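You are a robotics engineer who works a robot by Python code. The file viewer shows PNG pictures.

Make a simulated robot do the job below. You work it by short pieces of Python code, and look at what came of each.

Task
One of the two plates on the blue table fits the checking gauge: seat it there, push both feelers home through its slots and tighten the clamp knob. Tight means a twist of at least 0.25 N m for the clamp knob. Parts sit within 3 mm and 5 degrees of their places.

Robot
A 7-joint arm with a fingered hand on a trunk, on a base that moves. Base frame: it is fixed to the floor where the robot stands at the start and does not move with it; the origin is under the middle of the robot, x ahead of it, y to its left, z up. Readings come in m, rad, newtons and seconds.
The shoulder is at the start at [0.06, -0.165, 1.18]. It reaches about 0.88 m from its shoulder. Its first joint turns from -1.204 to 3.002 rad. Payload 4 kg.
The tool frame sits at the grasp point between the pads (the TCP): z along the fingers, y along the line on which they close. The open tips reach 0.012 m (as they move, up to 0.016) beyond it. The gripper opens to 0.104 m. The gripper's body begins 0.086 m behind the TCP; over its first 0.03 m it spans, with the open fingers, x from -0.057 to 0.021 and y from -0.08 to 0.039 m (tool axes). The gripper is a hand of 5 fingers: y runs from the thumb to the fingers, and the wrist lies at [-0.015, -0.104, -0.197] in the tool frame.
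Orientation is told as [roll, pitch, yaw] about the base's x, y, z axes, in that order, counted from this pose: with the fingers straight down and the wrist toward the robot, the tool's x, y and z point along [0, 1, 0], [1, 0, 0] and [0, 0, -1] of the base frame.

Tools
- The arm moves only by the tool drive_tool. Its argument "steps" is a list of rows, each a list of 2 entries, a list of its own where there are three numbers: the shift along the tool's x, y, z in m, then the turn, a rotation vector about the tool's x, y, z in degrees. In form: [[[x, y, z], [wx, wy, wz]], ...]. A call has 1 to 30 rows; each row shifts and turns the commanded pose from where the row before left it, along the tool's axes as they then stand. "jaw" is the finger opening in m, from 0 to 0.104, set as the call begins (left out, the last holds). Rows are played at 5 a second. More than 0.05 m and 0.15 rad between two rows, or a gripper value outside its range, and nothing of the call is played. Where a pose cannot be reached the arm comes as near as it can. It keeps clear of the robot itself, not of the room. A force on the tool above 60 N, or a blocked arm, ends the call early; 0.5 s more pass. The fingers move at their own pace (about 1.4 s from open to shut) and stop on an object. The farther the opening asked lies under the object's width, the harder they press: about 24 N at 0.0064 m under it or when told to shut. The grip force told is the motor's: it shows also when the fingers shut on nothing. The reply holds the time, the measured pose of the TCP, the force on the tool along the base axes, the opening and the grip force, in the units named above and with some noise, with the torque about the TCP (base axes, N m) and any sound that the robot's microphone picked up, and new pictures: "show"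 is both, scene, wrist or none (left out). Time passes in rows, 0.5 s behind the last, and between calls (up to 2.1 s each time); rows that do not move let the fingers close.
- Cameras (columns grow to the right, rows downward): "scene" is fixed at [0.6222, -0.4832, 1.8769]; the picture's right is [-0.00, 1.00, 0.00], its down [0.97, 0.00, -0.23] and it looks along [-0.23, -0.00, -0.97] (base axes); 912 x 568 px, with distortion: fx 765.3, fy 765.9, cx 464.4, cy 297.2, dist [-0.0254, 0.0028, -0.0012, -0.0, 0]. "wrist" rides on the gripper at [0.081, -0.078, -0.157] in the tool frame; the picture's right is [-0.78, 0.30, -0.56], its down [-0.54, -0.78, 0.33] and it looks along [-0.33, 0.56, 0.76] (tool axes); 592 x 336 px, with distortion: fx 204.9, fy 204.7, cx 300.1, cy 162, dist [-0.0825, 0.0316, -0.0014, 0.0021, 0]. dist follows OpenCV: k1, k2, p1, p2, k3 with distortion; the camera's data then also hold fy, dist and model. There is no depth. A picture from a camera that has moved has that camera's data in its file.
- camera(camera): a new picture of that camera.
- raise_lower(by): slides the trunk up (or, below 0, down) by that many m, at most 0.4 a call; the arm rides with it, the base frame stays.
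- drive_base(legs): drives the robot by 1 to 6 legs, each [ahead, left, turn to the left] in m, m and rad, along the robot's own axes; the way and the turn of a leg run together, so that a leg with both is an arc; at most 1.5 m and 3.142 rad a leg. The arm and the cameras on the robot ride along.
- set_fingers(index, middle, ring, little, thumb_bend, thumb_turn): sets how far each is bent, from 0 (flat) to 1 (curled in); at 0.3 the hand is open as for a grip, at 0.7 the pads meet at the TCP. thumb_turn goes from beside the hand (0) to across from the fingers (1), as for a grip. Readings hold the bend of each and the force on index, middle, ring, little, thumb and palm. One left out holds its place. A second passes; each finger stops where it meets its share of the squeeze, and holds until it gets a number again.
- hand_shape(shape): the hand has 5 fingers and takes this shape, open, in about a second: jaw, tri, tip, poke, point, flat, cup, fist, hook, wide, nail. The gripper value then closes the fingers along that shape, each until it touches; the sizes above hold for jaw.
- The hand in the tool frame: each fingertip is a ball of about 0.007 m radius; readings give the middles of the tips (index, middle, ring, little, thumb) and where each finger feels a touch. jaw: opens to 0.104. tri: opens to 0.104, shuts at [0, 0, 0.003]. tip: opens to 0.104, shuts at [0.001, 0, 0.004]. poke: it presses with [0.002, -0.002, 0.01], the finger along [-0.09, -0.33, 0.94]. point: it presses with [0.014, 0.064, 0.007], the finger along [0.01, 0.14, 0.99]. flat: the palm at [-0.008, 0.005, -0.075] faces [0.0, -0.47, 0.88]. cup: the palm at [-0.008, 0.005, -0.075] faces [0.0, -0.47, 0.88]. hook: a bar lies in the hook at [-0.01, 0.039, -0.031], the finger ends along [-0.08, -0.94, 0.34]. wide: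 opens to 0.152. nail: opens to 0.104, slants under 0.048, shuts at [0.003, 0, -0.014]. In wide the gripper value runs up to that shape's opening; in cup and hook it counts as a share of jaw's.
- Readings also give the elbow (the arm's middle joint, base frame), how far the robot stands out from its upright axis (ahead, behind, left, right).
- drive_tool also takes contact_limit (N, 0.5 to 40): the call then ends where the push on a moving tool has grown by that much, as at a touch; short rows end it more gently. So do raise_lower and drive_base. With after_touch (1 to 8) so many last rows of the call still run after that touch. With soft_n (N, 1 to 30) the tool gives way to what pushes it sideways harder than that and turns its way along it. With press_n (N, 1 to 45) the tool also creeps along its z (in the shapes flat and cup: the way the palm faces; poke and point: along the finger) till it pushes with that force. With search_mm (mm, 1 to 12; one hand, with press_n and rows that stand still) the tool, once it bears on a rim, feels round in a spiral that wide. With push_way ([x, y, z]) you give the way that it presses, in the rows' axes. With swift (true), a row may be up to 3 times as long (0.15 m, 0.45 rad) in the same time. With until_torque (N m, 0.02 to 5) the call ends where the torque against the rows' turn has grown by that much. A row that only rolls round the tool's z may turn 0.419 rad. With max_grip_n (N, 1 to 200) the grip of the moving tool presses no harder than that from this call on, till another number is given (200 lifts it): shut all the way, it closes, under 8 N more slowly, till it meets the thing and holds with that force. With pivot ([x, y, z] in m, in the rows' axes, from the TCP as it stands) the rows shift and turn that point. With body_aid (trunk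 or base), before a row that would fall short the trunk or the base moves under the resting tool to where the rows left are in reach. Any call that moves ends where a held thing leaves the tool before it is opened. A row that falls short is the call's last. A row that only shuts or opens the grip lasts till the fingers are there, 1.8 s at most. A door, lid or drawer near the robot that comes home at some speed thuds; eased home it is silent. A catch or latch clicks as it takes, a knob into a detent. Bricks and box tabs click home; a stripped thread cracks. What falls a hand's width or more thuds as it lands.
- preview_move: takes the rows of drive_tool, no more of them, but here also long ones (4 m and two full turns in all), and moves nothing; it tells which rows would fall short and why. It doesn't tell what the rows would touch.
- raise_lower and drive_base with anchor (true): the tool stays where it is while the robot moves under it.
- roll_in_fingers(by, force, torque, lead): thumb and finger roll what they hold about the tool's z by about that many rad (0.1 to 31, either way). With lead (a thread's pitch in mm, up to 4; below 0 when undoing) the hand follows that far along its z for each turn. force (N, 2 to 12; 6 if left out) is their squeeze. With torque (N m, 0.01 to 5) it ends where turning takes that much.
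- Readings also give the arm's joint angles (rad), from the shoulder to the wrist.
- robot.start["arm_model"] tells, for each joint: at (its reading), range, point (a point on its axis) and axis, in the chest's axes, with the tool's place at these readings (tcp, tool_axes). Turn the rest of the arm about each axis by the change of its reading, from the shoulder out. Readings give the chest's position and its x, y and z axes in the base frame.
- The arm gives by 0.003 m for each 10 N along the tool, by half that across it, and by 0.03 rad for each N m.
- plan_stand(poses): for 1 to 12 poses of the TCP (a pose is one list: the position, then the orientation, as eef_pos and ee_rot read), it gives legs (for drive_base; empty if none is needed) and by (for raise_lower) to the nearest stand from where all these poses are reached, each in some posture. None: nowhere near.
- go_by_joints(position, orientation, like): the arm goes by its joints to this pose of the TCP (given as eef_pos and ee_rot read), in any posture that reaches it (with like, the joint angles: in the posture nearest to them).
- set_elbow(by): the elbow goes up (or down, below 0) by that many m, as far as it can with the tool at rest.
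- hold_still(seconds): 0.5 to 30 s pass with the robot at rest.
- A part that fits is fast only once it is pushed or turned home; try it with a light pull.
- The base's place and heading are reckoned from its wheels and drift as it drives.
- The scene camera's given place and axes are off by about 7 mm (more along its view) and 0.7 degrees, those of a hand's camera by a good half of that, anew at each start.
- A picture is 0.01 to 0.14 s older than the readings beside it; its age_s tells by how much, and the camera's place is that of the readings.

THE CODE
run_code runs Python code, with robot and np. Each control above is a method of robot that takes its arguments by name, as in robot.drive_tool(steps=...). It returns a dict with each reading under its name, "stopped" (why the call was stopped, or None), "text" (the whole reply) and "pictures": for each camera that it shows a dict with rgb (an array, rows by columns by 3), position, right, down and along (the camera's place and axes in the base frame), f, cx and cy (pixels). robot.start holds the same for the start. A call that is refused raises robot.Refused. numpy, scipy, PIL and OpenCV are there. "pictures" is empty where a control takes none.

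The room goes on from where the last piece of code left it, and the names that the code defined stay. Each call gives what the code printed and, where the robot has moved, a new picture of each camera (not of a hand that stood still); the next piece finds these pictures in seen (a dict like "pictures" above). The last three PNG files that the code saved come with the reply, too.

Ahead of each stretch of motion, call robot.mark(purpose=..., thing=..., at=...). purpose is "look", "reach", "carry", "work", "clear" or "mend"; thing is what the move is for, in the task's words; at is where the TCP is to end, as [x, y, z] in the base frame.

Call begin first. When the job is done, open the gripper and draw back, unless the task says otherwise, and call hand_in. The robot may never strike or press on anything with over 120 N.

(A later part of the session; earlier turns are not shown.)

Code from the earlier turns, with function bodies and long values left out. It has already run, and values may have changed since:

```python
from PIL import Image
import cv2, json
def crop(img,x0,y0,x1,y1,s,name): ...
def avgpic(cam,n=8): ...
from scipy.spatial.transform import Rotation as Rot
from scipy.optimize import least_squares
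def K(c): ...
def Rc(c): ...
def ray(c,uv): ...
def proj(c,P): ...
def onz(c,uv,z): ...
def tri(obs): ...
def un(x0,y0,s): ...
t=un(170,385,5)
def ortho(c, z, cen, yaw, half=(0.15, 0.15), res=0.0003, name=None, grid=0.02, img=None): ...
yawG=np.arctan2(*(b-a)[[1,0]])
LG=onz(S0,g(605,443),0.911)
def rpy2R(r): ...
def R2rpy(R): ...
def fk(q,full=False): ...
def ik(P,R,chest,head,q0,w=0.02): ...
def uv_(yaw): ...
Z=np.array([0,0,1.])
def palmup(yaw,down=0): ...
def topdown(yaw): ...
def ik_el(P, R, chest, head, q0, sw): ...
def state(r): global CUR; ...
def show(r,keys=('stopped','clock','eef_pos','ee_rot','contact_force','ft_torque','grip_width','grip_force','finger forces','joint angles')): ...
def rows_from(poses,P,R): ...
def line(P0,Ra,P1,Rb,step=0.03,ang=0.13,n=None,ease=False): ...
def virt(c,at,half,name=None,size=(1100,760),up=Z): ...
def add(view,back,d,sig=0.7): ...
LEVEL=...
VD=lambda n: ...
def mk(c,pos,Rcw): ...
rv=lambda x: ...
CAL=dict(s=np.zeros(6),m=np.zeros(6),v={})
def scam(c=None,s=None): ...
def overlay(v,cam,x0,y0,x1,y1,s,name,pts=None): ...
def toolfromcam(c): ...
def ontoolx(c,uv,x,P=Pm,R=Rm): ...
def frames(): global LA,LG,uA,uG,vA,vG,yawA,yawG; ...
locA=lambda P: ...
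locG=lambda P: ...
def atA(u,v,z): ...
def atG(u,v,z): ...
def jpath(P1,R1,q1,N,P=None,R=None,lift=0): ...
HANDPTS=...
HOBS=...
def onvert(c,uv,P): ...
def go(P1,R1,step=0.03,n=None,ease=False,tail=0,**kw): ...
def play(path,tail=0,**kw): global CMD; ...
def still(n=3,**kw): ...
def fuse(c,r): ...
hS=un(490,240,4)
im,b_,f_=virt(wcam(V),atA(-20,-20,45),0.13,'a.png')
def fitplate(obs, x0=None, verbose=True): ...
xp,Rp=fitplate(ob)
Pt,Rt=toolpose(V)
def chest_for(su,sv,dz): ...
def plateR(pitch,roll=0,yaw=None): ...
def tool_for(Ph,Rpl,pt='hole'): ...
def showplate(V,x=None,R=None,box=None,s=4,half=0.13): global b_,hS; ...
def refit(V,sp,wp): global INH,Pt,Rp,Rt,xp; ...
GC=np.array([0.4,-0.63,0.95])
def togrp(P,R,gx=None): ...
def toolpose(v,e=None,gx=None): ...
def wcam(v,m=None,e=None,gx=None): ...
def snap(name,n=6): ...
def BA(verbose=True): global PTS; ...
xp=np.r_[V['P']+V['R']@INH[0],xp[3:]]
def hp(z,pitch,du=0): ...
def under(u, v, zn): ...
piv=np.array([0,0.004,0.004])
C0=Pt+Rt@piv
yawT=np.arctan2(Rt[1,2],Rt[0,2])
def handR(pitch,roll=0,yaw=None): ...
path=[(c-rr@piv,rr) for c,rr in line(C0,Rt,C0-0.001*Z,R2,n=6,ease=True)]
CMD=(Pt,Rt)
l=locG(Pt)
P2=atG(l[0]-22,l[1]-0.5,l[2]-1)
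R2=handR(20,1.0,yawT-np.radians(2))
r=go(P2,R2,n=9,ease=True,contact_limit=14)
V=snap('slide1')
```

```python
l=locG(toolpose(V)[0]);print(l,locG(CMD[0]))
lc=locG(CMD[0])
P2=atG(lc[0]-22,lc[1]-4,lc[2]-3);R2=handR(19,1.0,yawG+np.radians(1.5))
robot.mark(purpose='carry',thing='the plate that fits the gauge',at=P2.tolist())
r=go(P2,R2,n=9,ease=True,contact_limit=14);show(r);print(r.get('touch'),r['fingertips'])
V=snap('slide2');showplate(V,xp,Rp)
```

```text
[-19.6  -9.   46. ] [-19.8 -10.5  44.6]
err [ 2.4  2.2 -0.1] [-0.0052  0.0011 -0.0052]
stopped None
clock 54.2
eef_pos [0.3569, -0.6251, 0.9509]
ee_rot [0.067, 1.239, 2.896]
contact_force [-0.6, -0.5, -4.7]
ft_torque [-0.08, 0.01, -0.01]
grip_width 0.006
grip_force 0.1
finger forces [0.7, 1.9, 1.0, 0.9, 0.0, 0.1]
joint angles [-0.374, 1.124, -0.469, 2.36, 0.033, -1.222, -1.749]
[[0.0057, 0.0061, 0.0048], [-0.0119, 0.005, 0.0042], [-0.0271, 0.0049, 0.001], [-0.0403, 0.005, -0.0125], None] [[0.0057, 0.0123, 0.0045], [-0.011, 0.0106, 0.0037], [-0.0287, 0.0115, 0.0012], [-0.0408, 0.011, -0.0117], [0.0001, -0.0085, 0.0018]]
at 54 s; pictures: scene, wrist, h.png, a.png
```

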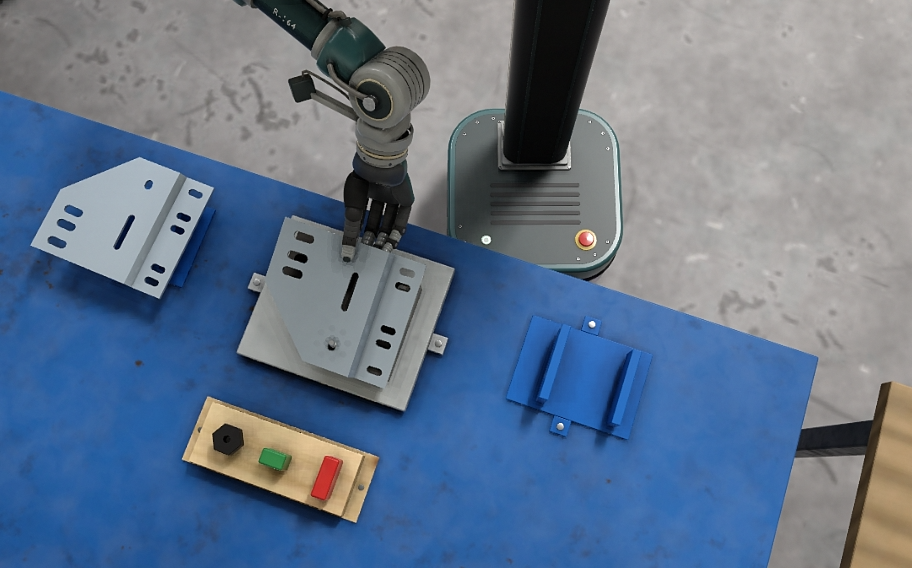

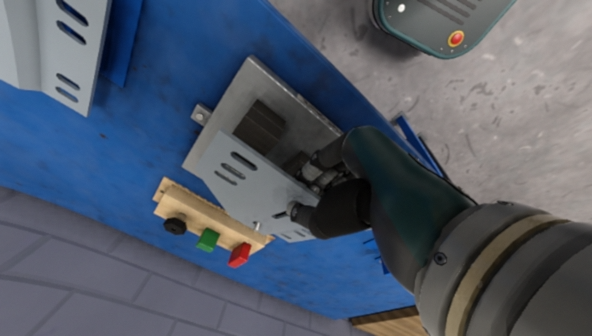

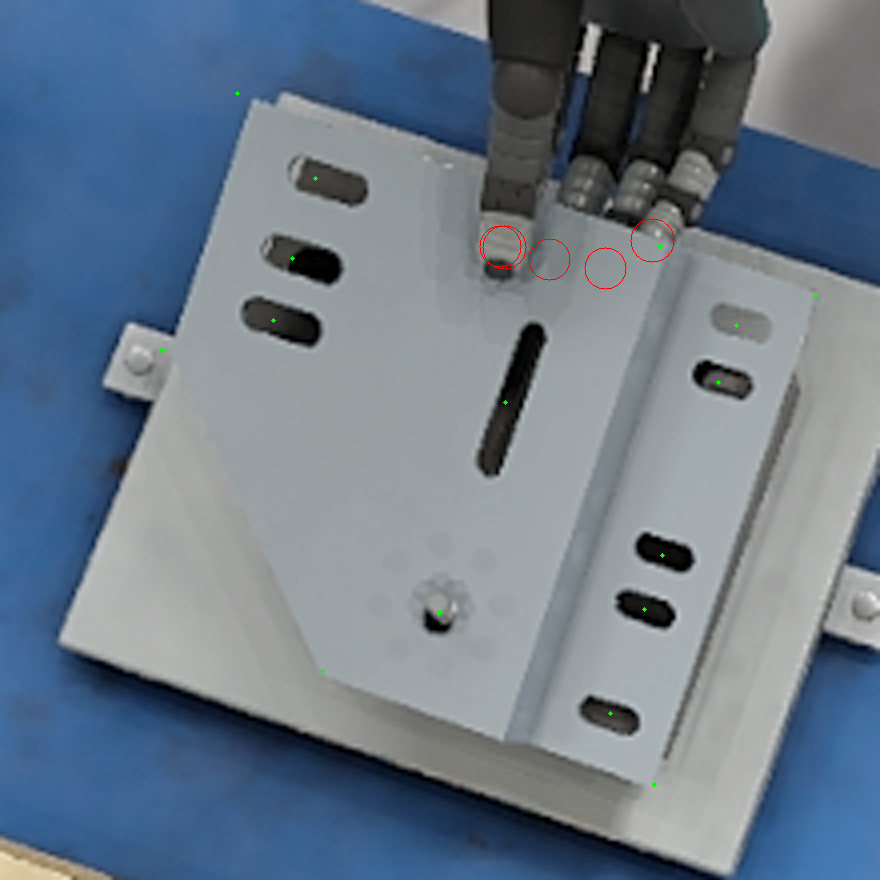

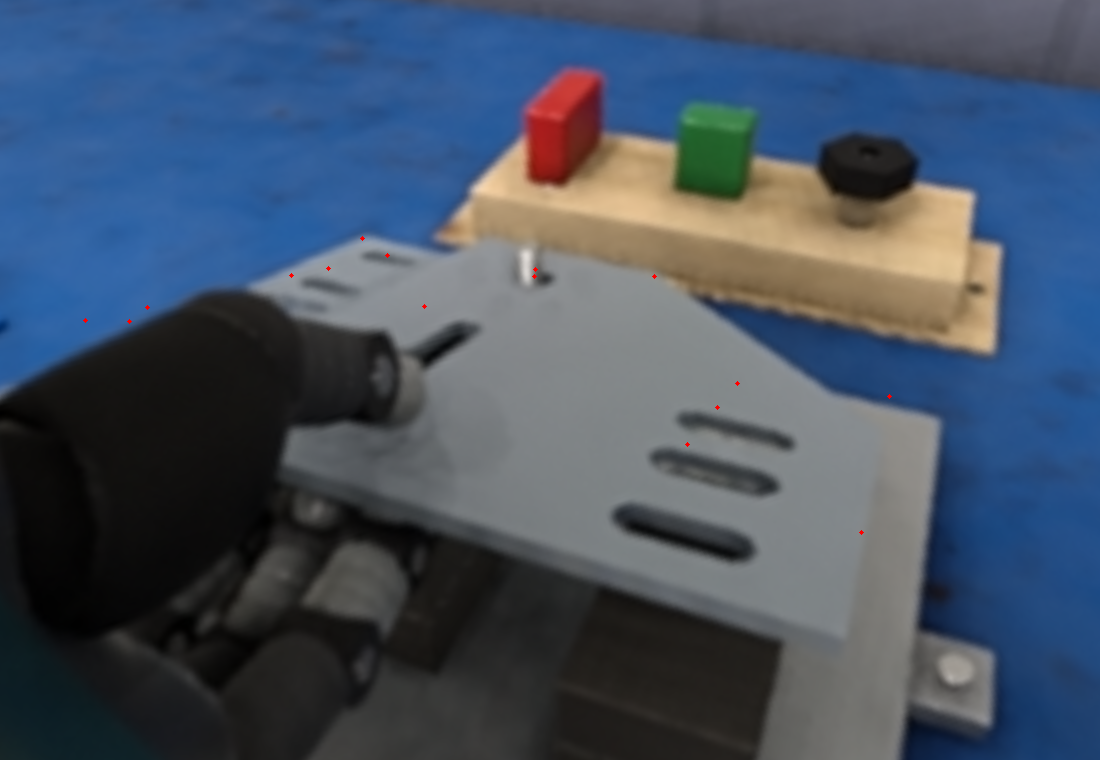

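```python
add('slide2',b_,dict(G_fr=(941,420),T_bnr=(995,353),T_nr=(965,283),T_fr=(975,192),T_bfr=(1003,245),G_boltR=(955,670),T_nl=(470,189),T_bnl=(434,239),B1_nl=(553,688)),0.6)
BA(False)
refit(V,dict(tl=(253,100),br=(653,784),tr=(816,294),hole=(439,616),s1=(328,181),s2=(303,259),s3=(282,322),f1=(741,322),f2=(723,380),f3=(665,553),f4=(646,609),f5=(610,714),long=(511,399)),dict(l=(884,434),tl=(848,637),s1=(684,532),s2=(715,471),s3=(737,430),f5=(389,259),f4=(328,287),br=(366,235)))
print('gap at far edges',under(89,-17,-0.004),under(89,18,-0.004),under(88.6,45,-0.0146)+10.6,under(88.6,76,-0.0146)+10.6,'tool',locG(Pt))
for tp in CUR['fingertips']:print(Rp.T@(Pt+Rt@np.array(tp)-xp[:3])*1000,locG(Pt+Rt@np.array(tp)))
print(locG(PTS['pin_top']),locG(PTS['stud_top']),np.degrees(yawG),CAL['g'])
```

```text
origin [ 0.4033 -0.6295  0.9376] roll,pitch,yaw [  0.5094  15.8097 -19.9682] sd [0.1834 0.1506 0.4668] [0.3956 0.5195 0.116 ] rms 0.6283959299248327
[[-0.8, -1.0], [0.3, 1.1], [1.2, -0.7], [0.8, -1.7], [-0.7, 0.1], [-0.5, 0.7], [-0.1, -0.1], [-0.5, 0.2], [-0.6, 0.0], [-0.3, 0.2], [-0.1, -0.1], [-0.0, 0.4], [-0.1, 0.1], [-0.6, 0.4], [0.7, -0.3], [0.3, 0.5], [0.6, 0.3], [1.2, -0.6], [-0.1, -0.1], [-1.0, 0.3], [1.0, -0.4]]
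tool in plate [-46.8992 -14.8775   1.2209]
tl [ -57.7 -108.9   44.4]
l [  24.3 -110.2   21.2]
bl [103.3 -31.9  -0. ]
br [102.   78.9  -8.2]
tr [-57.   81.   36.7]
hole [73.5 -1.4  8.7]
f2 [-22.9  60.4  26.8]
gap at far edges -0.04514981272328763 0.4136542002647446 0.46361196248637526 0.8699812311329165 tool [-40.5 -14.5  42.1]
[-42.8784 -20.9497 -11.067 ] [-40.  -20.5  29.1]
[-44.1908  -4.2286 -10.0181] [-40.7  -3.7  30.6]
[-47.3789  13.3204 -11.5081] [-43.9  13.9  30.2]
[-60.6636  24.9848 -10.7817] [-56.3  25.7  34.6]
[-44.6318 -14.5472   9.6024] [-36.  -14.3  49.5]
[-26.7  60.5   4.7] [72.4 -0.2 20.5] -19.185084748027457 [-0.0014 -0.0027 -0.      0.0002  0.0001  0.0026]
at 54 s; pictures: none, as the robot has not moved
```

```python
CMD=(Pt,Rt);R2=handR(19,1.0,yawG+np.radians(1.0))
way=[(-41.5,41.2),(-43.3,39),(-45.2,35.5),(-46.8,31),(-47.9,26.5),(-48.6,22),(-49,18.5),(-49.2,15.5),(-49.3,12.5),(-49.4,10),(-49.4,7.8),(-49.4,6),(-49.4,4.8)]
path=[(atG(a,-14.5,b),R2) for a,b in way]
robot.mark(purpose='carry',thing='the plate that fits the gauge',at=path[-1][0].tolist())
r=play(path,tail=2,contact_limit=9);show(r);print(r.get('mean force'),r.get('touch'),r['fingertips'])
V=snap('seat');xs=np.r_[LG+0.004*Z,0,0,yawG];showplate(V,xs,plateR(0))
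```

```text
err [-0.4  5.1  0.6] [ 0.001  -0.0047  0.0015]
stopped None
clock 57.7
eef_pos [0.3472, -0.6201, 0.9148]
ee_rot [0.044, 1.243, 2.873]
contact_force [-1.3, 0.6, -3.6]
ft_torque [-0.07, -0.01, 0.04]
grip_width 0.007
grip_force 0.1
finger forces [0.1, 1.3, 1.1, 1.0, 0.1, 0.0]
joint angles [-0.401, 1.049, -0.51, 2.272, -0.068, -1.154, -1.74]
[-1.13, 0.55, -3.65] [None, [-0.0104, 0.0048, 0.0025], [-0.0264, 0.0048, -0.0013], [-0.0389, 0.0068, -0.0094], None] [[0.0049, 0.0111, 0.0052], [-0.0116, 0.0095, 0.0045], [-0.0268, 0.0097, 0.0006], [-0.0394, 0.0124, -0.0124], [0.0001, -0.0085, 0.0018]]
at 58 s; pictures: scene, wrist, h.png, a.png
```

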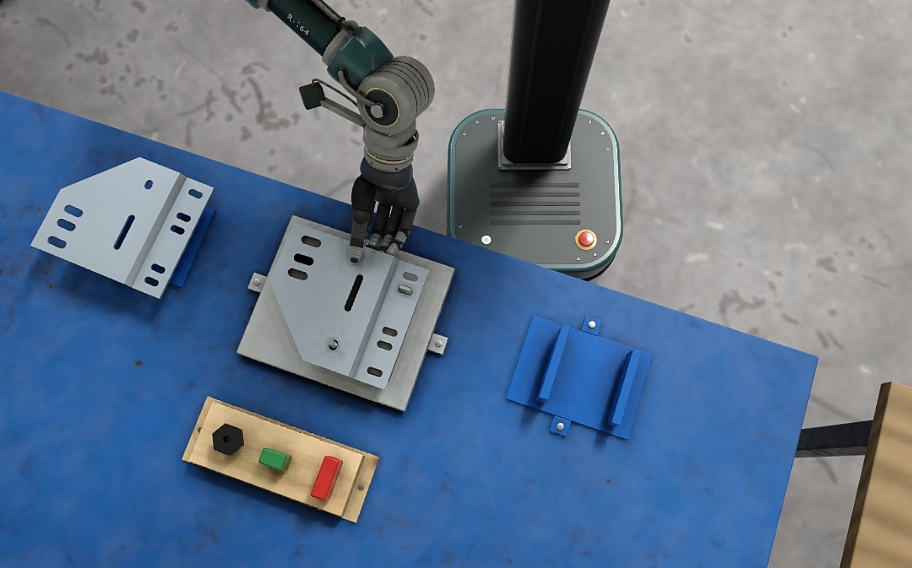

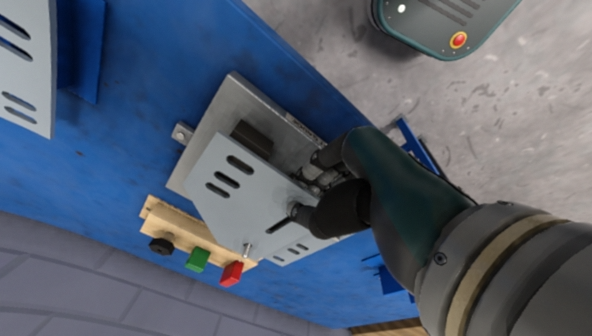

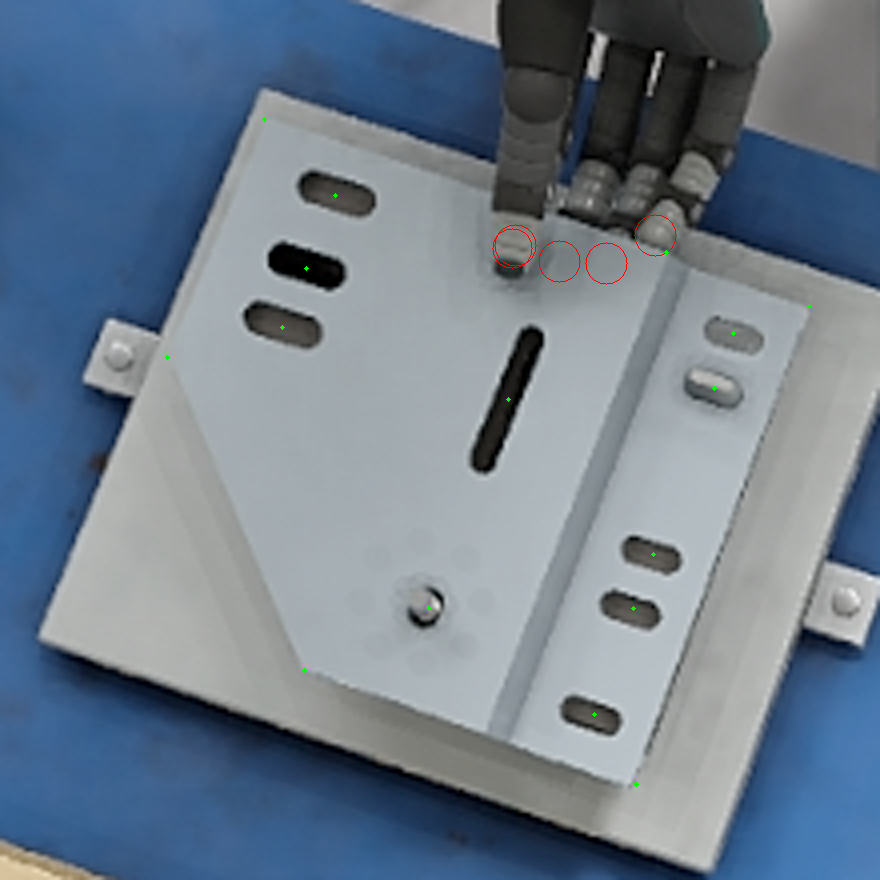

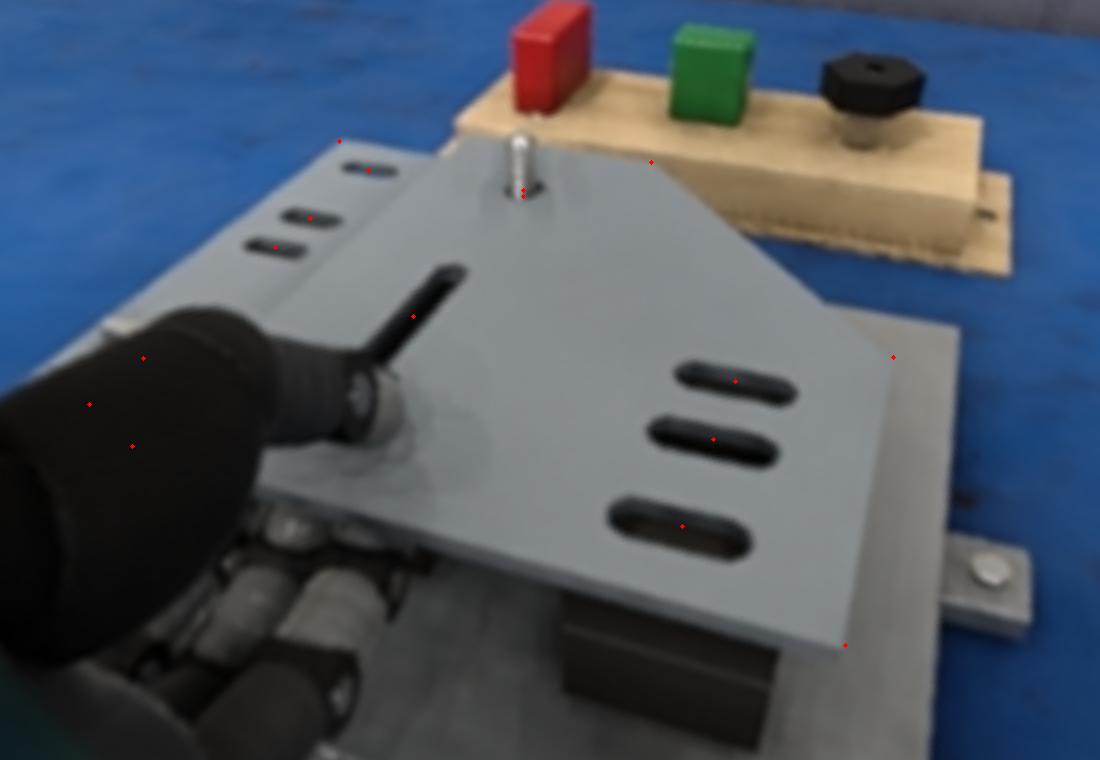

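```python
lc=locG(CMD[0]);R2=CMD[1]
way=[(0,-0.3),(0,-0.8),(0,-1),(-1,-1),(-5,-1),(-12,-1),(-21,-1),(-30,0),(-37,2),(-41,5)]
path=[(atG(lc[0]+a,lc[1],lc[2]+b),R2) for a,b in way]
robot.mark(purpose='clear',thing='the plate that fits the gauge',at=path[-1][0].tolist())
r=play(path,jaw=0.02,contact_limit=10);show(r);print(r.get('touch'),r.get('sound'))
V=snap('rel');showplate(V,xs,plateR(0))
im,bT,fT=virt(wcam(V),atG(230,-25,-15),0.125,'t.png')
```

```text
err [1.4 4.3 1.7] [ 0.0037 -0.0055 -0.001 ]
stopped None
clock 61.1
eef_pos [0.3103, -0.6075, 0.9209]
ee_rot [0.035, 1.243, 2.862]
contact_force [-0.1, 0.6, -0.2]
ft_torque [0.01, -0.01, 0.02]
grip_width 0.0176
grip_force 0.2
finger forces [0.0, 0.0, 0.1, 0.1, 0.1, 0.0]
joint angles [-0.515, 1.059, -0.525, 2.351, -0.185, -1.187, -1.665]
None None
at 61 s; pictures: scene, wrist, h.png, a.png, t.png
```

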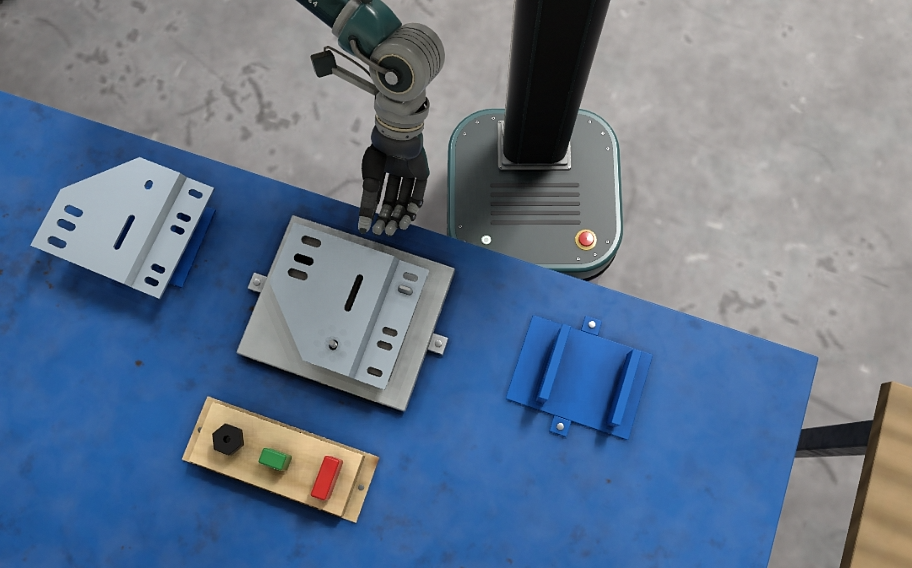

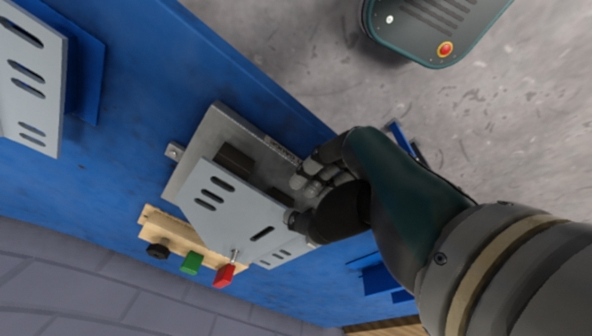

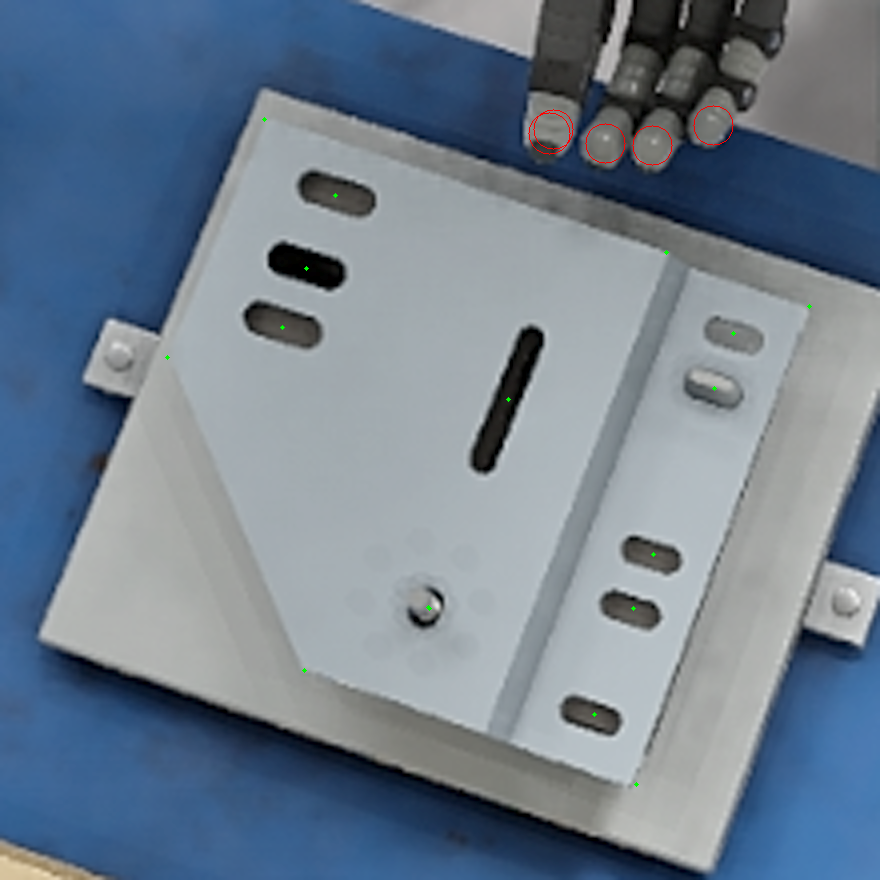

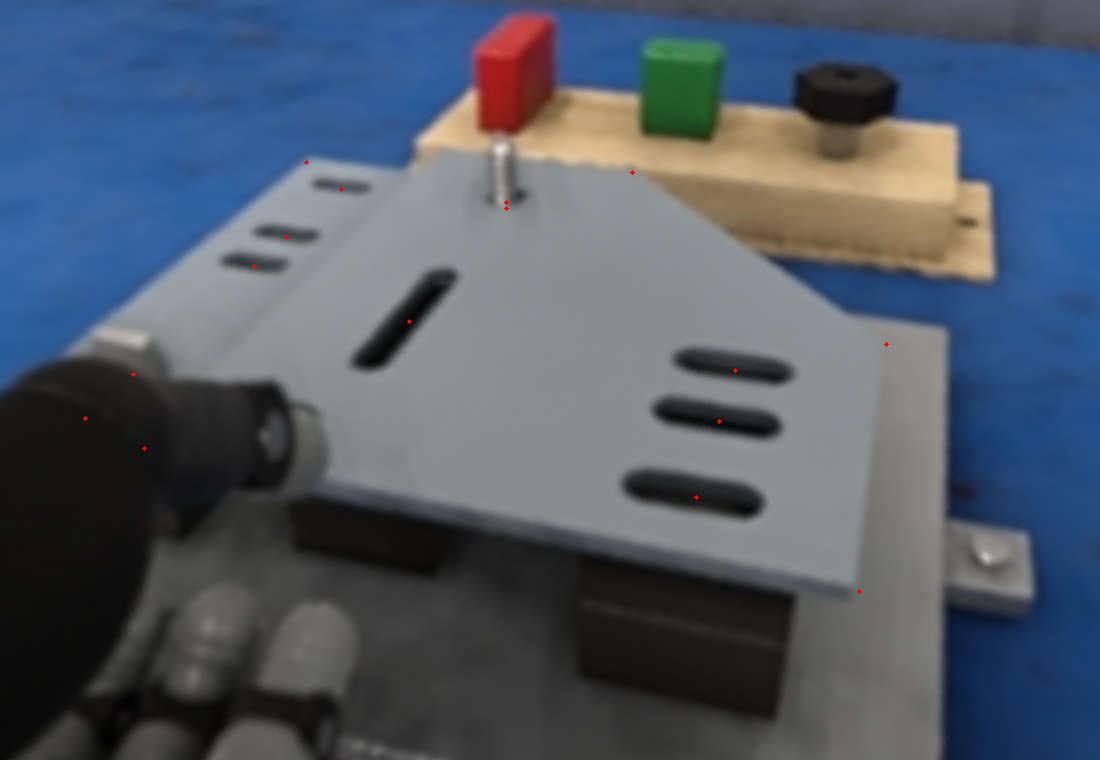

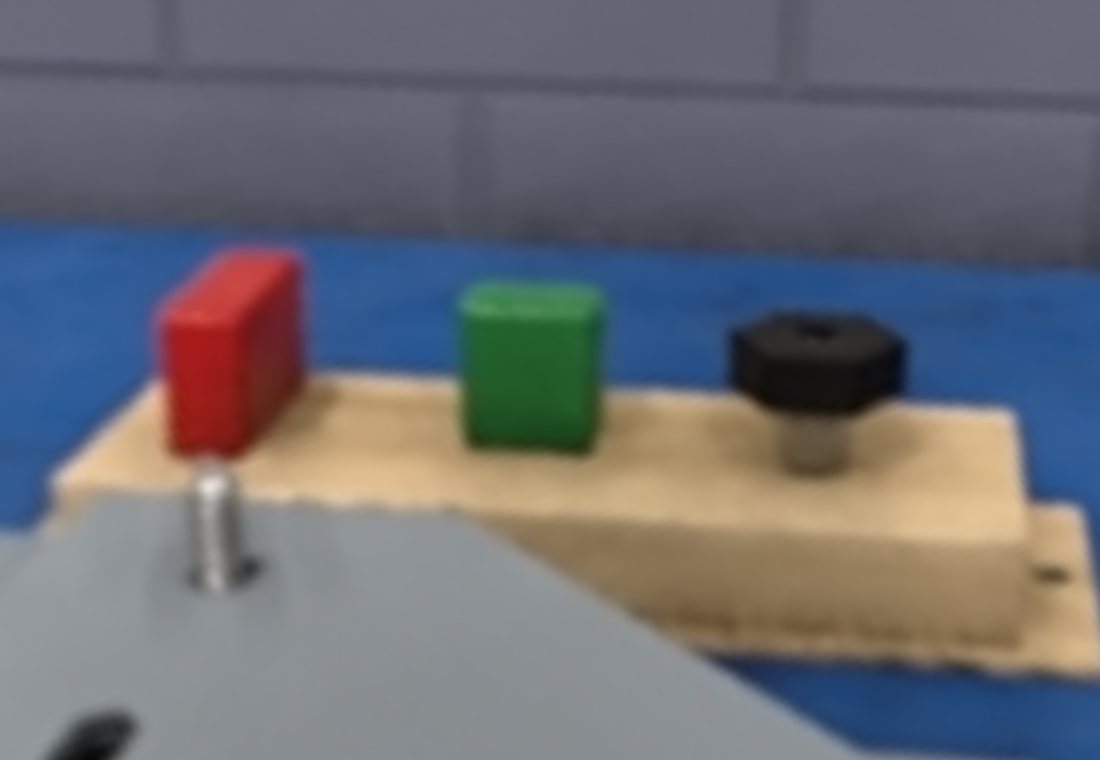

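```python
sp=dict(tl=(266,117),l=(167,356),bl=(304,670),br=(632,786),tr=(809,308),s1=(337,193),s2=(307,266),s3=(283,325),f1=(734,335),f3=(652,555),f4=(631,609),f5=(591,715),long=(508,399))
wp=dict(l=(886,341),tl=(854,584),s1=(693,493),s2=(718,417),s3=(734,366),f5=(342,185),f4=(286,234),f3=(255,262),br=(307,158),long=(407,317),bl=(634,169))
add('rel',b_,dict(G_fr=(948,329),T_bnr=(994,279),T_nr=(956,203),T_fr=(958,127),T_bfr=(991,183),G_boltR=(989,552),T_nl=(415,144),b1_nl=(580,673),stud_top=(501,138)),0.6)
add('rel',b_,{'P_'+k:p for k,p in wp.items()},0.6);add('S',hS,{'P_'+k:p for k,p in sp.items() if k in wp},0.5)
add('rel',bT,dict(K_top=(816,331)),0.6);add('S',t,dict(K_top=(283,271)),0.5)
LEVEL['P']=['P_'+k for k in('l','tl','s1','s2','s3','long','bl')]
ft=V['r']['fingertips'];HOBS+=[('rel','S',ft[1],hS(605,145),.7),('rel','S',ft[2],hS(651,147),.7),('rel','S',ft[3],hS(711,127),.7)]
BA();xp=xs;refit(V,sp,wp);print('knob top',locG(PTS['K_top']),'tray',locG(PTS['T_nl']),locG(PTS['T_nr']),locG(PTS['T_fr']))
def colmask(c,col,cen,rad=0.045,up=6):
    uv=proj(c,cen)[0];rp=int(rad/np.linalg.norm(cen-c['position'])*c['f']*1.6)+4
    x0,y0=max(0,int(uv[0])-rp),max(0,int(uv[1])-rp);a=c.get('f32',c['rgb']).astype(np.float32)[y0:y0+2*rp,x0:x0+2*rp]
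    a=cv2.resize(a,None,fx=up,fy=up,interpolation=cv2.INTER_LINEAR)+4
    m=(a[...,0]>1.9*a[...,1])&(a[...,0]>1.5*a[...,2]) if col=='r' else (a[...,1]>1.25*a[...,0])&(a[...,1]>1.15*a[...,2])
    n,lab,stt,_=cv2.connectedComponentsWithStats(m.astype(np.uint8));k=1+np.argmax(stt[1:,4]);ys,xs_=np.nonzero(lab==k)
    return np.c_[(xs_+.5)/up-.5+x0,(ys+.5)/up-.5+y0]
DIRS=np.array([[np.cos(a),np.sin(a)] for a in np.arange(24)*np.pi/12])
SPH=np.array([[np.cos(a)*np.cos(b),np.sin(a)*np.cos(b),np.sin(b)] for a in np.arange(12)*np.pi/6 for b in np.radians([-90,-60,-30,0,30,60,90])])
SG=np.array([[a,b,c] for a in(-1,1) for b in(-1,1) for c in(-1,1)])
def rbox(dim,r=0.0025): return ((SG*(np.array(dim)/2-r))[:,None]+r*SPH[None]).reshape(-1,3)
def fitbox(col,cen,dim,cams):
    sup=[(colmask(c,col,cen)@DIRS.T).max(0) for c in cams]
    def f(x):
        Q=x[:3]+rbox(x[3:6])@Rot.from_euler('z',x[6]).as_matrix().T
        return np.concatenate([((proj(c,Q)@DIRS.T).max(0)-s+x[7+(i>0)])*(1.5 if i==0 else 1) for i,(c,s) in enumerate(zip(cams,sup))]+[x[7:]/0.3])
    s=least_squares(f,np.r_[cen,dim,yawG,0,0],loss='soft_l1',f_scale=0.5,x_scale=[.001]*6+[.01,1,1]);x=s.x
    print(col,locG(x[:3]),'dim',x[3:6]*1000,'yaw',np.degrees(x[6]-yawG),x[7:],'rms',np.sqrt(np.mean(s.fun**2)));return x
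cams=[scam(V['S'])]+[wcam(VD(n)) for n in('preA','hook','rest','slide2','rel')]
RED=fitbox('r',atG(228,43,-15),[.054,.018,.03],cams);GRN=fitbox('g',atG(228,-27,-15),[.018,.03,.03],cams)
```

```text
cost 62.64302766886216 329
s [-0.0034  0.0027 -0.0022 -0.006  -0.0119 -0.0118]
m [ 0.0041 -0.0034 -0.006  -0.0071 -0.0045  0.0108] [0.0006 0.0007 0.0007 0.0018 0.0024 0.0021]
g [-0.0012 -0.0028 -0.0002  0.0003  0.      0.0015] [0.0009 0.0011 0.0004 0.001  0.001  0.0026]
rel [-0.     -0.0002 -0.0005  0.0007  0.0006 -0.0003]
[('b2_nl', 'mid', [0.0, -1.1]), ('B1_nl', 'over', [0.3, 1.1]), ('T_nr', 'over', [-1.1, 0.6]), ('handS', 'mid', [1.2, -0.4]), ('handS', 'start', [-1.4, -0.4])]
LG [ 0.399  -0.6277  0.9095] -19.20262208555953
origin [ 0.3992 -0.6276  0.9142] roll,pitch,yaw [  0.039    0.1775 -19.6434] sd [0.1604 0.1396 0.3343] [0.2636 0.3501 0.0987] rms 0.3759702394863769
[[0.3, -0.3], [0.4, -0.9], [-1.1, -0.6], [0.8, 0.1], [0.4, -0.0], [-0.6, 0.4], [-0.0, 0.6], [-0.2, 0.1], [-0.3, -0.1], [0.1, 0.2], [0.3, 0.4], [0.3, -0.1], [-0.1, 0.2], [-0.3, 0.1], [-0.2, -0.9], [-0.1, 0.1], [0.4, 0.2], [-0.1, -0.0], [0.2, -0.2], [-0.3, 0.2], [0.2, 0.4], [-0.1, -0.3], [-0.3, 0.1], [0.2, -0.2]]
tool in plate [-90.9916 -14.6157   5.7628]
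tl [ -63.6 -108.9    4.8]
l [  21.7 -109.7    4.5]
bl [103.  -30.9   4.4]
br [103.4  79.8  -5.1]
tr [-61.8  80.9  -4.7]
hole [71.9 -0.6  4.4]
f2 [-26.2  60.6  -4.8]
knob top [225.9 -85.7   0.3] tray [189.2  78.2 -31.6] [ 189.5 -131.1  -31.5] [ 269.2 -131.3  -31.5]
r [229.9  48.  -13. ] dim [51.485  17.3038 32.8187] yaw 0.5953485526368747 [ 0.0107 -0.0699] rms 0.7511386710647049
g [229.7 -22.1 -12.6] dim [19.0715 28.7681 32.7987] yaw -0.4576670263687151 [ 0.0133 -0.1917] rms 1.198995448250877
at 61 s; pictures: none, as the robot has not moved
```

```python
def hull_overlay(c,sets,cen,rp,s):
    uv=proj(c,cen)[0];x0,y0=int(uv[0])-rp,int(uv[1])-rp
    a=cv2.warpAffine(c['rgb'],np.array([[1,0,-x0],[0,1,-y0]],float),(2*rp,2*rp))
    b=cv2.resize(a,None,fx=s,fy=s,interpolation=cv2.INTER_CUBIC)
    for Q in sets:
        h=cv2.convexHull(((proj(c,Q)-[x0,y0]+.5)*s).astype(np.int32));cv2.polylines(b,[h],True,(255,255,0),1)
    return b
boxpts=lambda x:x[:3]+rbox(x[3:6])@Rot.from_euler('z',x[6]).as_matrix().T
def hexpts(c,af,h,ang): return np.array([c+af/np.sqrt(3)*np.array([np.cos(ang+k*np.pi/3),np.sin(ang+k*np.pi/3),0])-Z*z for k in range(6) for z in(0,h)])
KT=PTS['K_top'];sets=[boxpts(RED),boxpts(GRN),hexpts(KT,0.035,0.013,yawG+np.pi/2)]
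Image.fromarray(hull_overlay(cams[0],sets,atG(229,-20,-5),80,7)).save('t.png')
Image.fromarray(np.hstack([hull_overlay(cams[i],sets,atG(229,-20,-15),55,6) for i in(3,5)])).save('w.png')
```

```text
at 61 s; pictures: t.png, w.png
```

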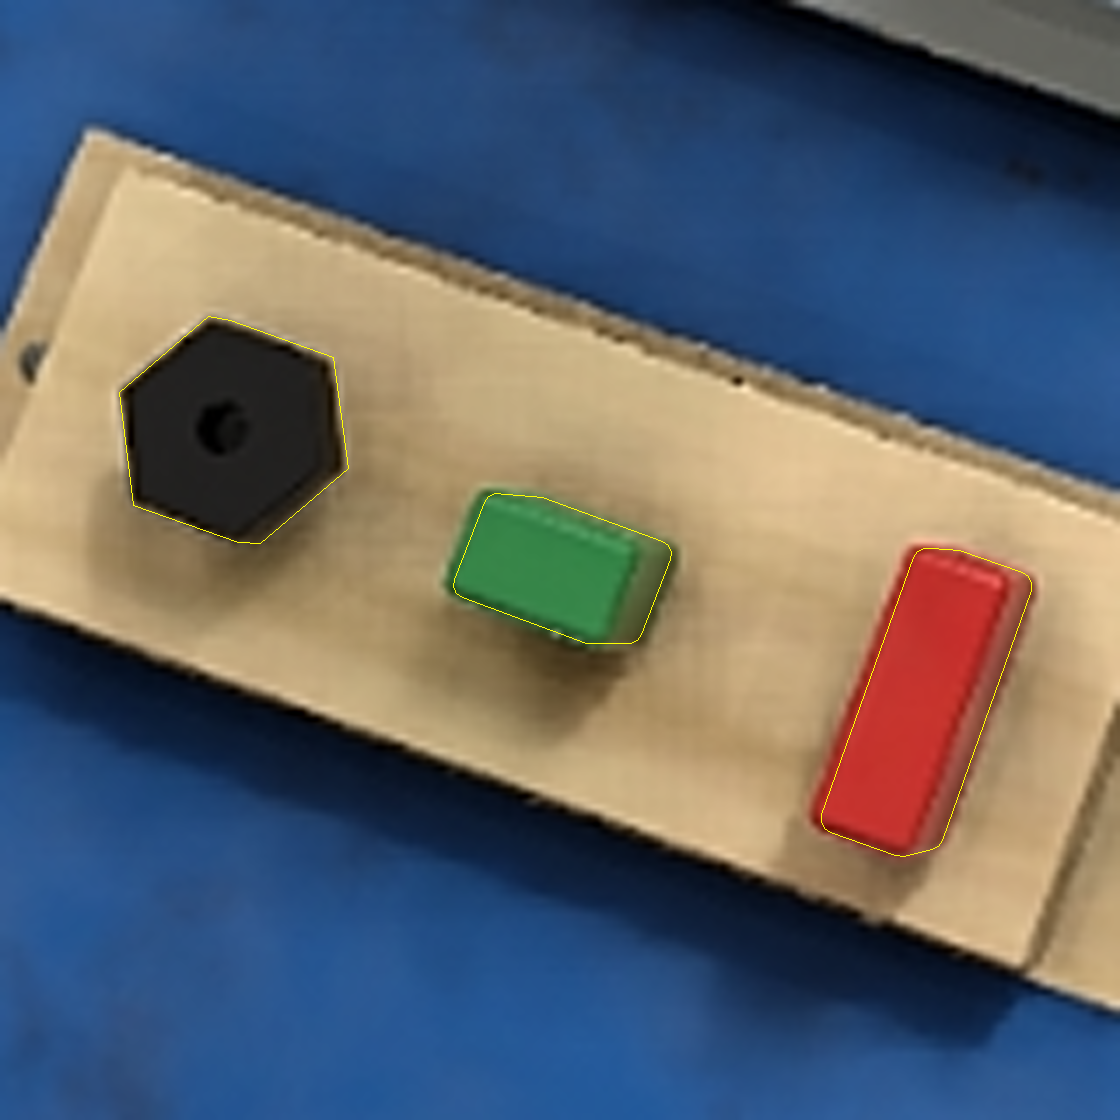

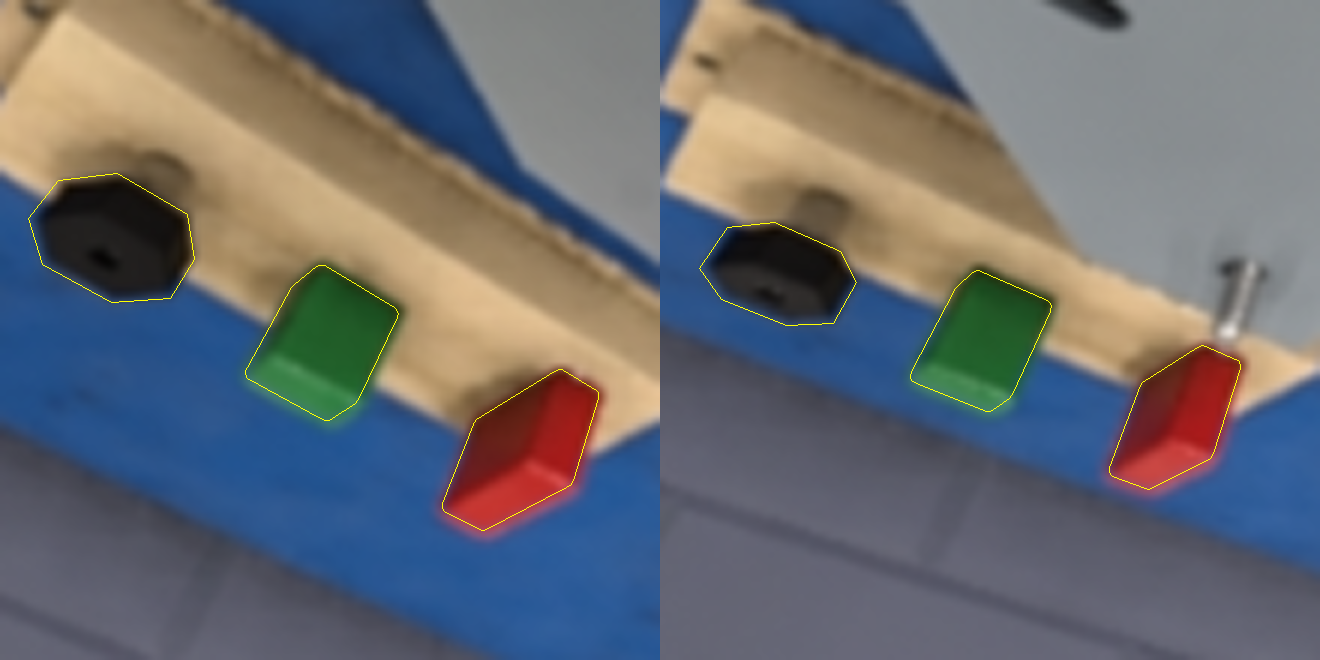

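```python
def toread(P,R):
    gx=CAL['g'];Q=rv(gx[3:]);return GC+Q.T@(P-GC-gx[:3]),Q.T@R
def jpath_true(P1,R1,q1,N,lift=0,ease=True):
    Pa_,Ra_=toread(*CMD);Pb_,Rb_=toread(P1,R1)
    qn=np.array(CUR['joint angles']);ch=np.array(CUR['chest position']);C=np.array(CUR['chest axes']).T
    F=lambda q:(lambda p,r:(C@p+ch,C@r))(*fk(q))
    pa_,ra=F(qn);pb_,rb=F(q1);out=[]
    for k in range(1,N+1):
        s=k/N
        if ease: s=0.5*s+0.5*s*s*(3-2*s)
        p,rr=F(qn+(q1-qn)*s)
        e=(1-s)*Rot.from_matrix(Ra_@ra.T).as_rotvec()+s*Rot.from_matrix(Rb_@rb.T).as_rotvec()
        out.append(togrp(p+(1-s)*(Pa_-pa_)+s*(Pb_-pb_)+Z*lift*np.sin(np.pi*s),rv(e)@rr))
    return out
CMD=toolpose(V)
Rred=topdown(yawG+np.pi/2);Pr=atG(229.9,47.5,135)
ch=np.array(CUR['chest position'])
q1,e=ik_el(Pr,Rred,ch,0,np.array([1.05,0.78,-0.96,0.88,1.78,-1.32,-1.34]),np.radians(70));print(q1,e)
# Cartesian arc: rise first, then out
P0,Ra=CMD;w_=Rot.from_matrix(Ra.T@Rred).as_rotvec();print(np.degrees(np.linalg.norm(w_)))
N=22;path=[]
for k in range(1,N+1):
    s=k/N;e=s*s*(3-2*s);ex=e**1.35;ez=1-(1-min(1,(0.6*s+0.4*e)*1.25))**2
    p=P0+(Pr-P0)*ex;p[2]=P0[2]+(Pr[2]-P0[2])*ez;path.append((p,Ra@rv(w_*(0.5*s+0.5*e))))
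for p,rr in path[:12]:
    h=np.array([locG(p+rr@x) for x in HANDPTS]);m=h[:,0]>-72;print(locG(p),'max u',h[:,0].max(),'min z over plate',h[m,2].min() if m.any() else None,'min z',h[:,2].min())
rows=rows_from(path,*CMD);print(max(np.linalg.norm(x[1]) for x in rows),max(np.linalg.norm(x[0]) for x in rows))
print(robot.preview_move(steps=rows)['text'])
```

```text
[ 1.1477  0.7873 -0.9996  0.8     1.8148 -1.3922 -1.3692] 5.538012890011475e-15
111.04493825619149
[-90.6 -13.7  19.7] max u -80.9 min z over plate None min z -5.2
[-88.9 -13.4  29.7] max u -78.7 min z over plate None min z 6.6
[-85.2 -12.7  40.4] max u -74.4 min z over plate None min z 19.5
[-79.  -11.5  51.4] max u -67.8 min z over plate 67.8 min z 32.1
[-70.2  -9.8  62.5] max u -58.5 min z over plate 78.2 min z 43.3
[-58.6  -7.6  73.4] max u -46.6 min z over plate 54.5 min z 54.5
[-44.4  -4.9  83.8] max u -32.2 min z over plate 65.3 min z 65.3
[-27.6  -1.7  93.6] max u -15.4 min z over plate 75.7 min z 75.7
[ -8.6   2.  102.6] max u 3.5 min z over plate 85.4 min z 85.4
[ 12.4   6.  110.6] max u 24.1 min z over plate 94.2 min z 94.2
[ 34.9  10.3 117.5] max u 46.6 min z over plate 102.1 min z 102.1
[ 58.6  14.8 123.3] max u 74.4 min z over plate 108.9 min z 108.9
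6.2989427786194305 0.025095929094321453
every row is in reach
fingertips at the last pose, as now bent (base frame): [[0.633, -0.638, 1.04], [0.649, -0.643, 1.04], [0.664, -0.648, 1.044], [0.68, -0.651, 1.056], [0.627, -0.672, 1.041]]
at 61 s; pictures: scene, wrist
```

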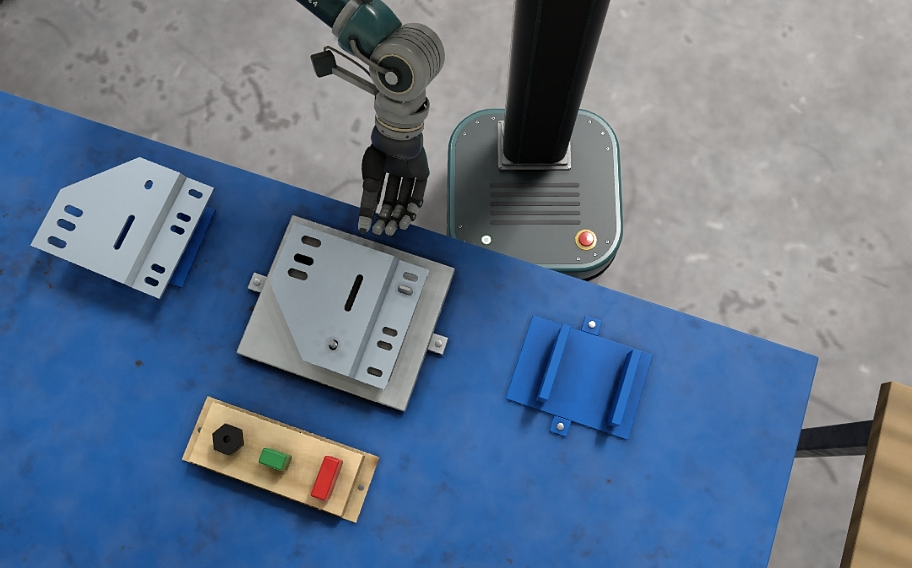

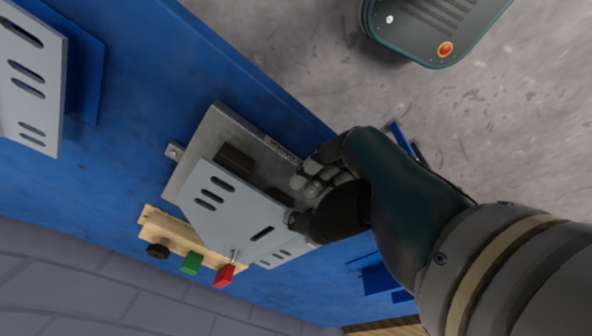

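```python
robot.mark(purpose='reach',thing='the red feeler',at=atG(229.9,47.5,-10).tolist())
r=play(path);show(r)
if not r['stopped']:
    r=robot.hand_shape(shape='tri');state(r);print(r['fingertips'])
    r=robot.raise_lower(by=-0.085);state(r);print(r['text'])
V=snap('preR');CMD=toolpose(V);print(locG(CMD[0]))
def look(V,at,half=0.12,name='a.png',sets=(),up=Z,pts=None):
    global b_,f_
    im,b_,f_=virt(wcam(V),at,half,None,up=up)
    for n,p in PTS.items():
        if n[0] not in 'ABb' and not n.startswith('G_s') and not n.startswith('G_lo'): cv2.circle(im,tuple(int(x) for x in f_(p)[0]),2,(255,0,0),-1)
    if pts is not None:
        for p in pts: cv2.circle(im,tuple(int(x) for x in f_(p)[0]),2,(0,255,0),-1)
    for Q in sets: cv2.polylines(im,[cv2.convexHull(f_(Q).astype(np.int32))],True,(255,255,0),1)
    Image.fromarray(im).save(name)
look(V,atG(200,0,0),0.16,sets=sets)
c=proj(scam(),CMD[0])[0];overlay(V,'S',int(c[0])-110,int(c[1])-80,int(c[0])+90,min(568,int(c[1])+80),5,'h.png')
```

```text
err [-0.3  2.5 -1.7] [-0.0019  0.0038  0.0063]
stopped None
clock 66.4
eef_pos [0.6314, -0.6559, 1.0428]
ee_rot [0.003, 0.003, 1.242]
contact_force [0.3, 0.5, 0.1]
ft_torque [-0.01, -0.01, -0.03]
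grip_width 0.0176
grip_force 0.0
finger forces [0.0, 0.1, 0.1, 0.0, 0.1, 0.1]
joint angles [0.948, 0.572, -0.234, 0.834, 1.171, -1.672, -1.368]
[[0.0088, 0.057, 0.0035], [-0.0092, 0.0579, 0.0047], [-0.0248, -0.0084, -0.0501], [-0.0358, -0.0094, -0.0581], [-0.0001, -0.0587, 0.0017]]
clock: 68.9
eef_pos: [0.6334, -0.6565, 0.9604]
ee_rot: [0.005, 0.002, 1.232]
contact_force: [-0.2, -0.5, -1.0]
ft_torque: [-0.01, 0.01, 0.0]
grip_width: 0.0966
grip_force: 0.0
shape: tri
bend: [0.3, 0.3, 0.95, 0.96, 0.35, 0.97]
finger forces: [0.0, 0.0, 0.1, 0.0, 0.0, 0.0]
fingertips: [[0.008, 0.0583, 0.0025], [-0.0095, 0.0589, 0.0045], [-0.0251, -0.0069, -0.0554], [-0.0362, -0.0083, -0.0615], [0.0002, -0.0586, 0.0011]]
joint angles: [0.941, 0.572, -0.222, 0.845, 1.166, -1.676, -1.36]
elbow: [0.3036, -0.6749, 1.11]
trunk travel left (down, up): [-0.759, 0.151]
robot x, y, heading: [-0.0018, -0.322, 0.0]
stands out: [0.7, 0.24, 0.24, 0.488]
chest position: [0.0041, -0.3316, 1.2631]
chest axes: [[1.0, -0.0015, -0.0029], [0.0015, 1.0, 0.0032], [0.0029, -0.0032, 1.0]]
[230.3  47.7  50.2]
at 69 s; pictures: scene, wrist, a.png, h.png
```

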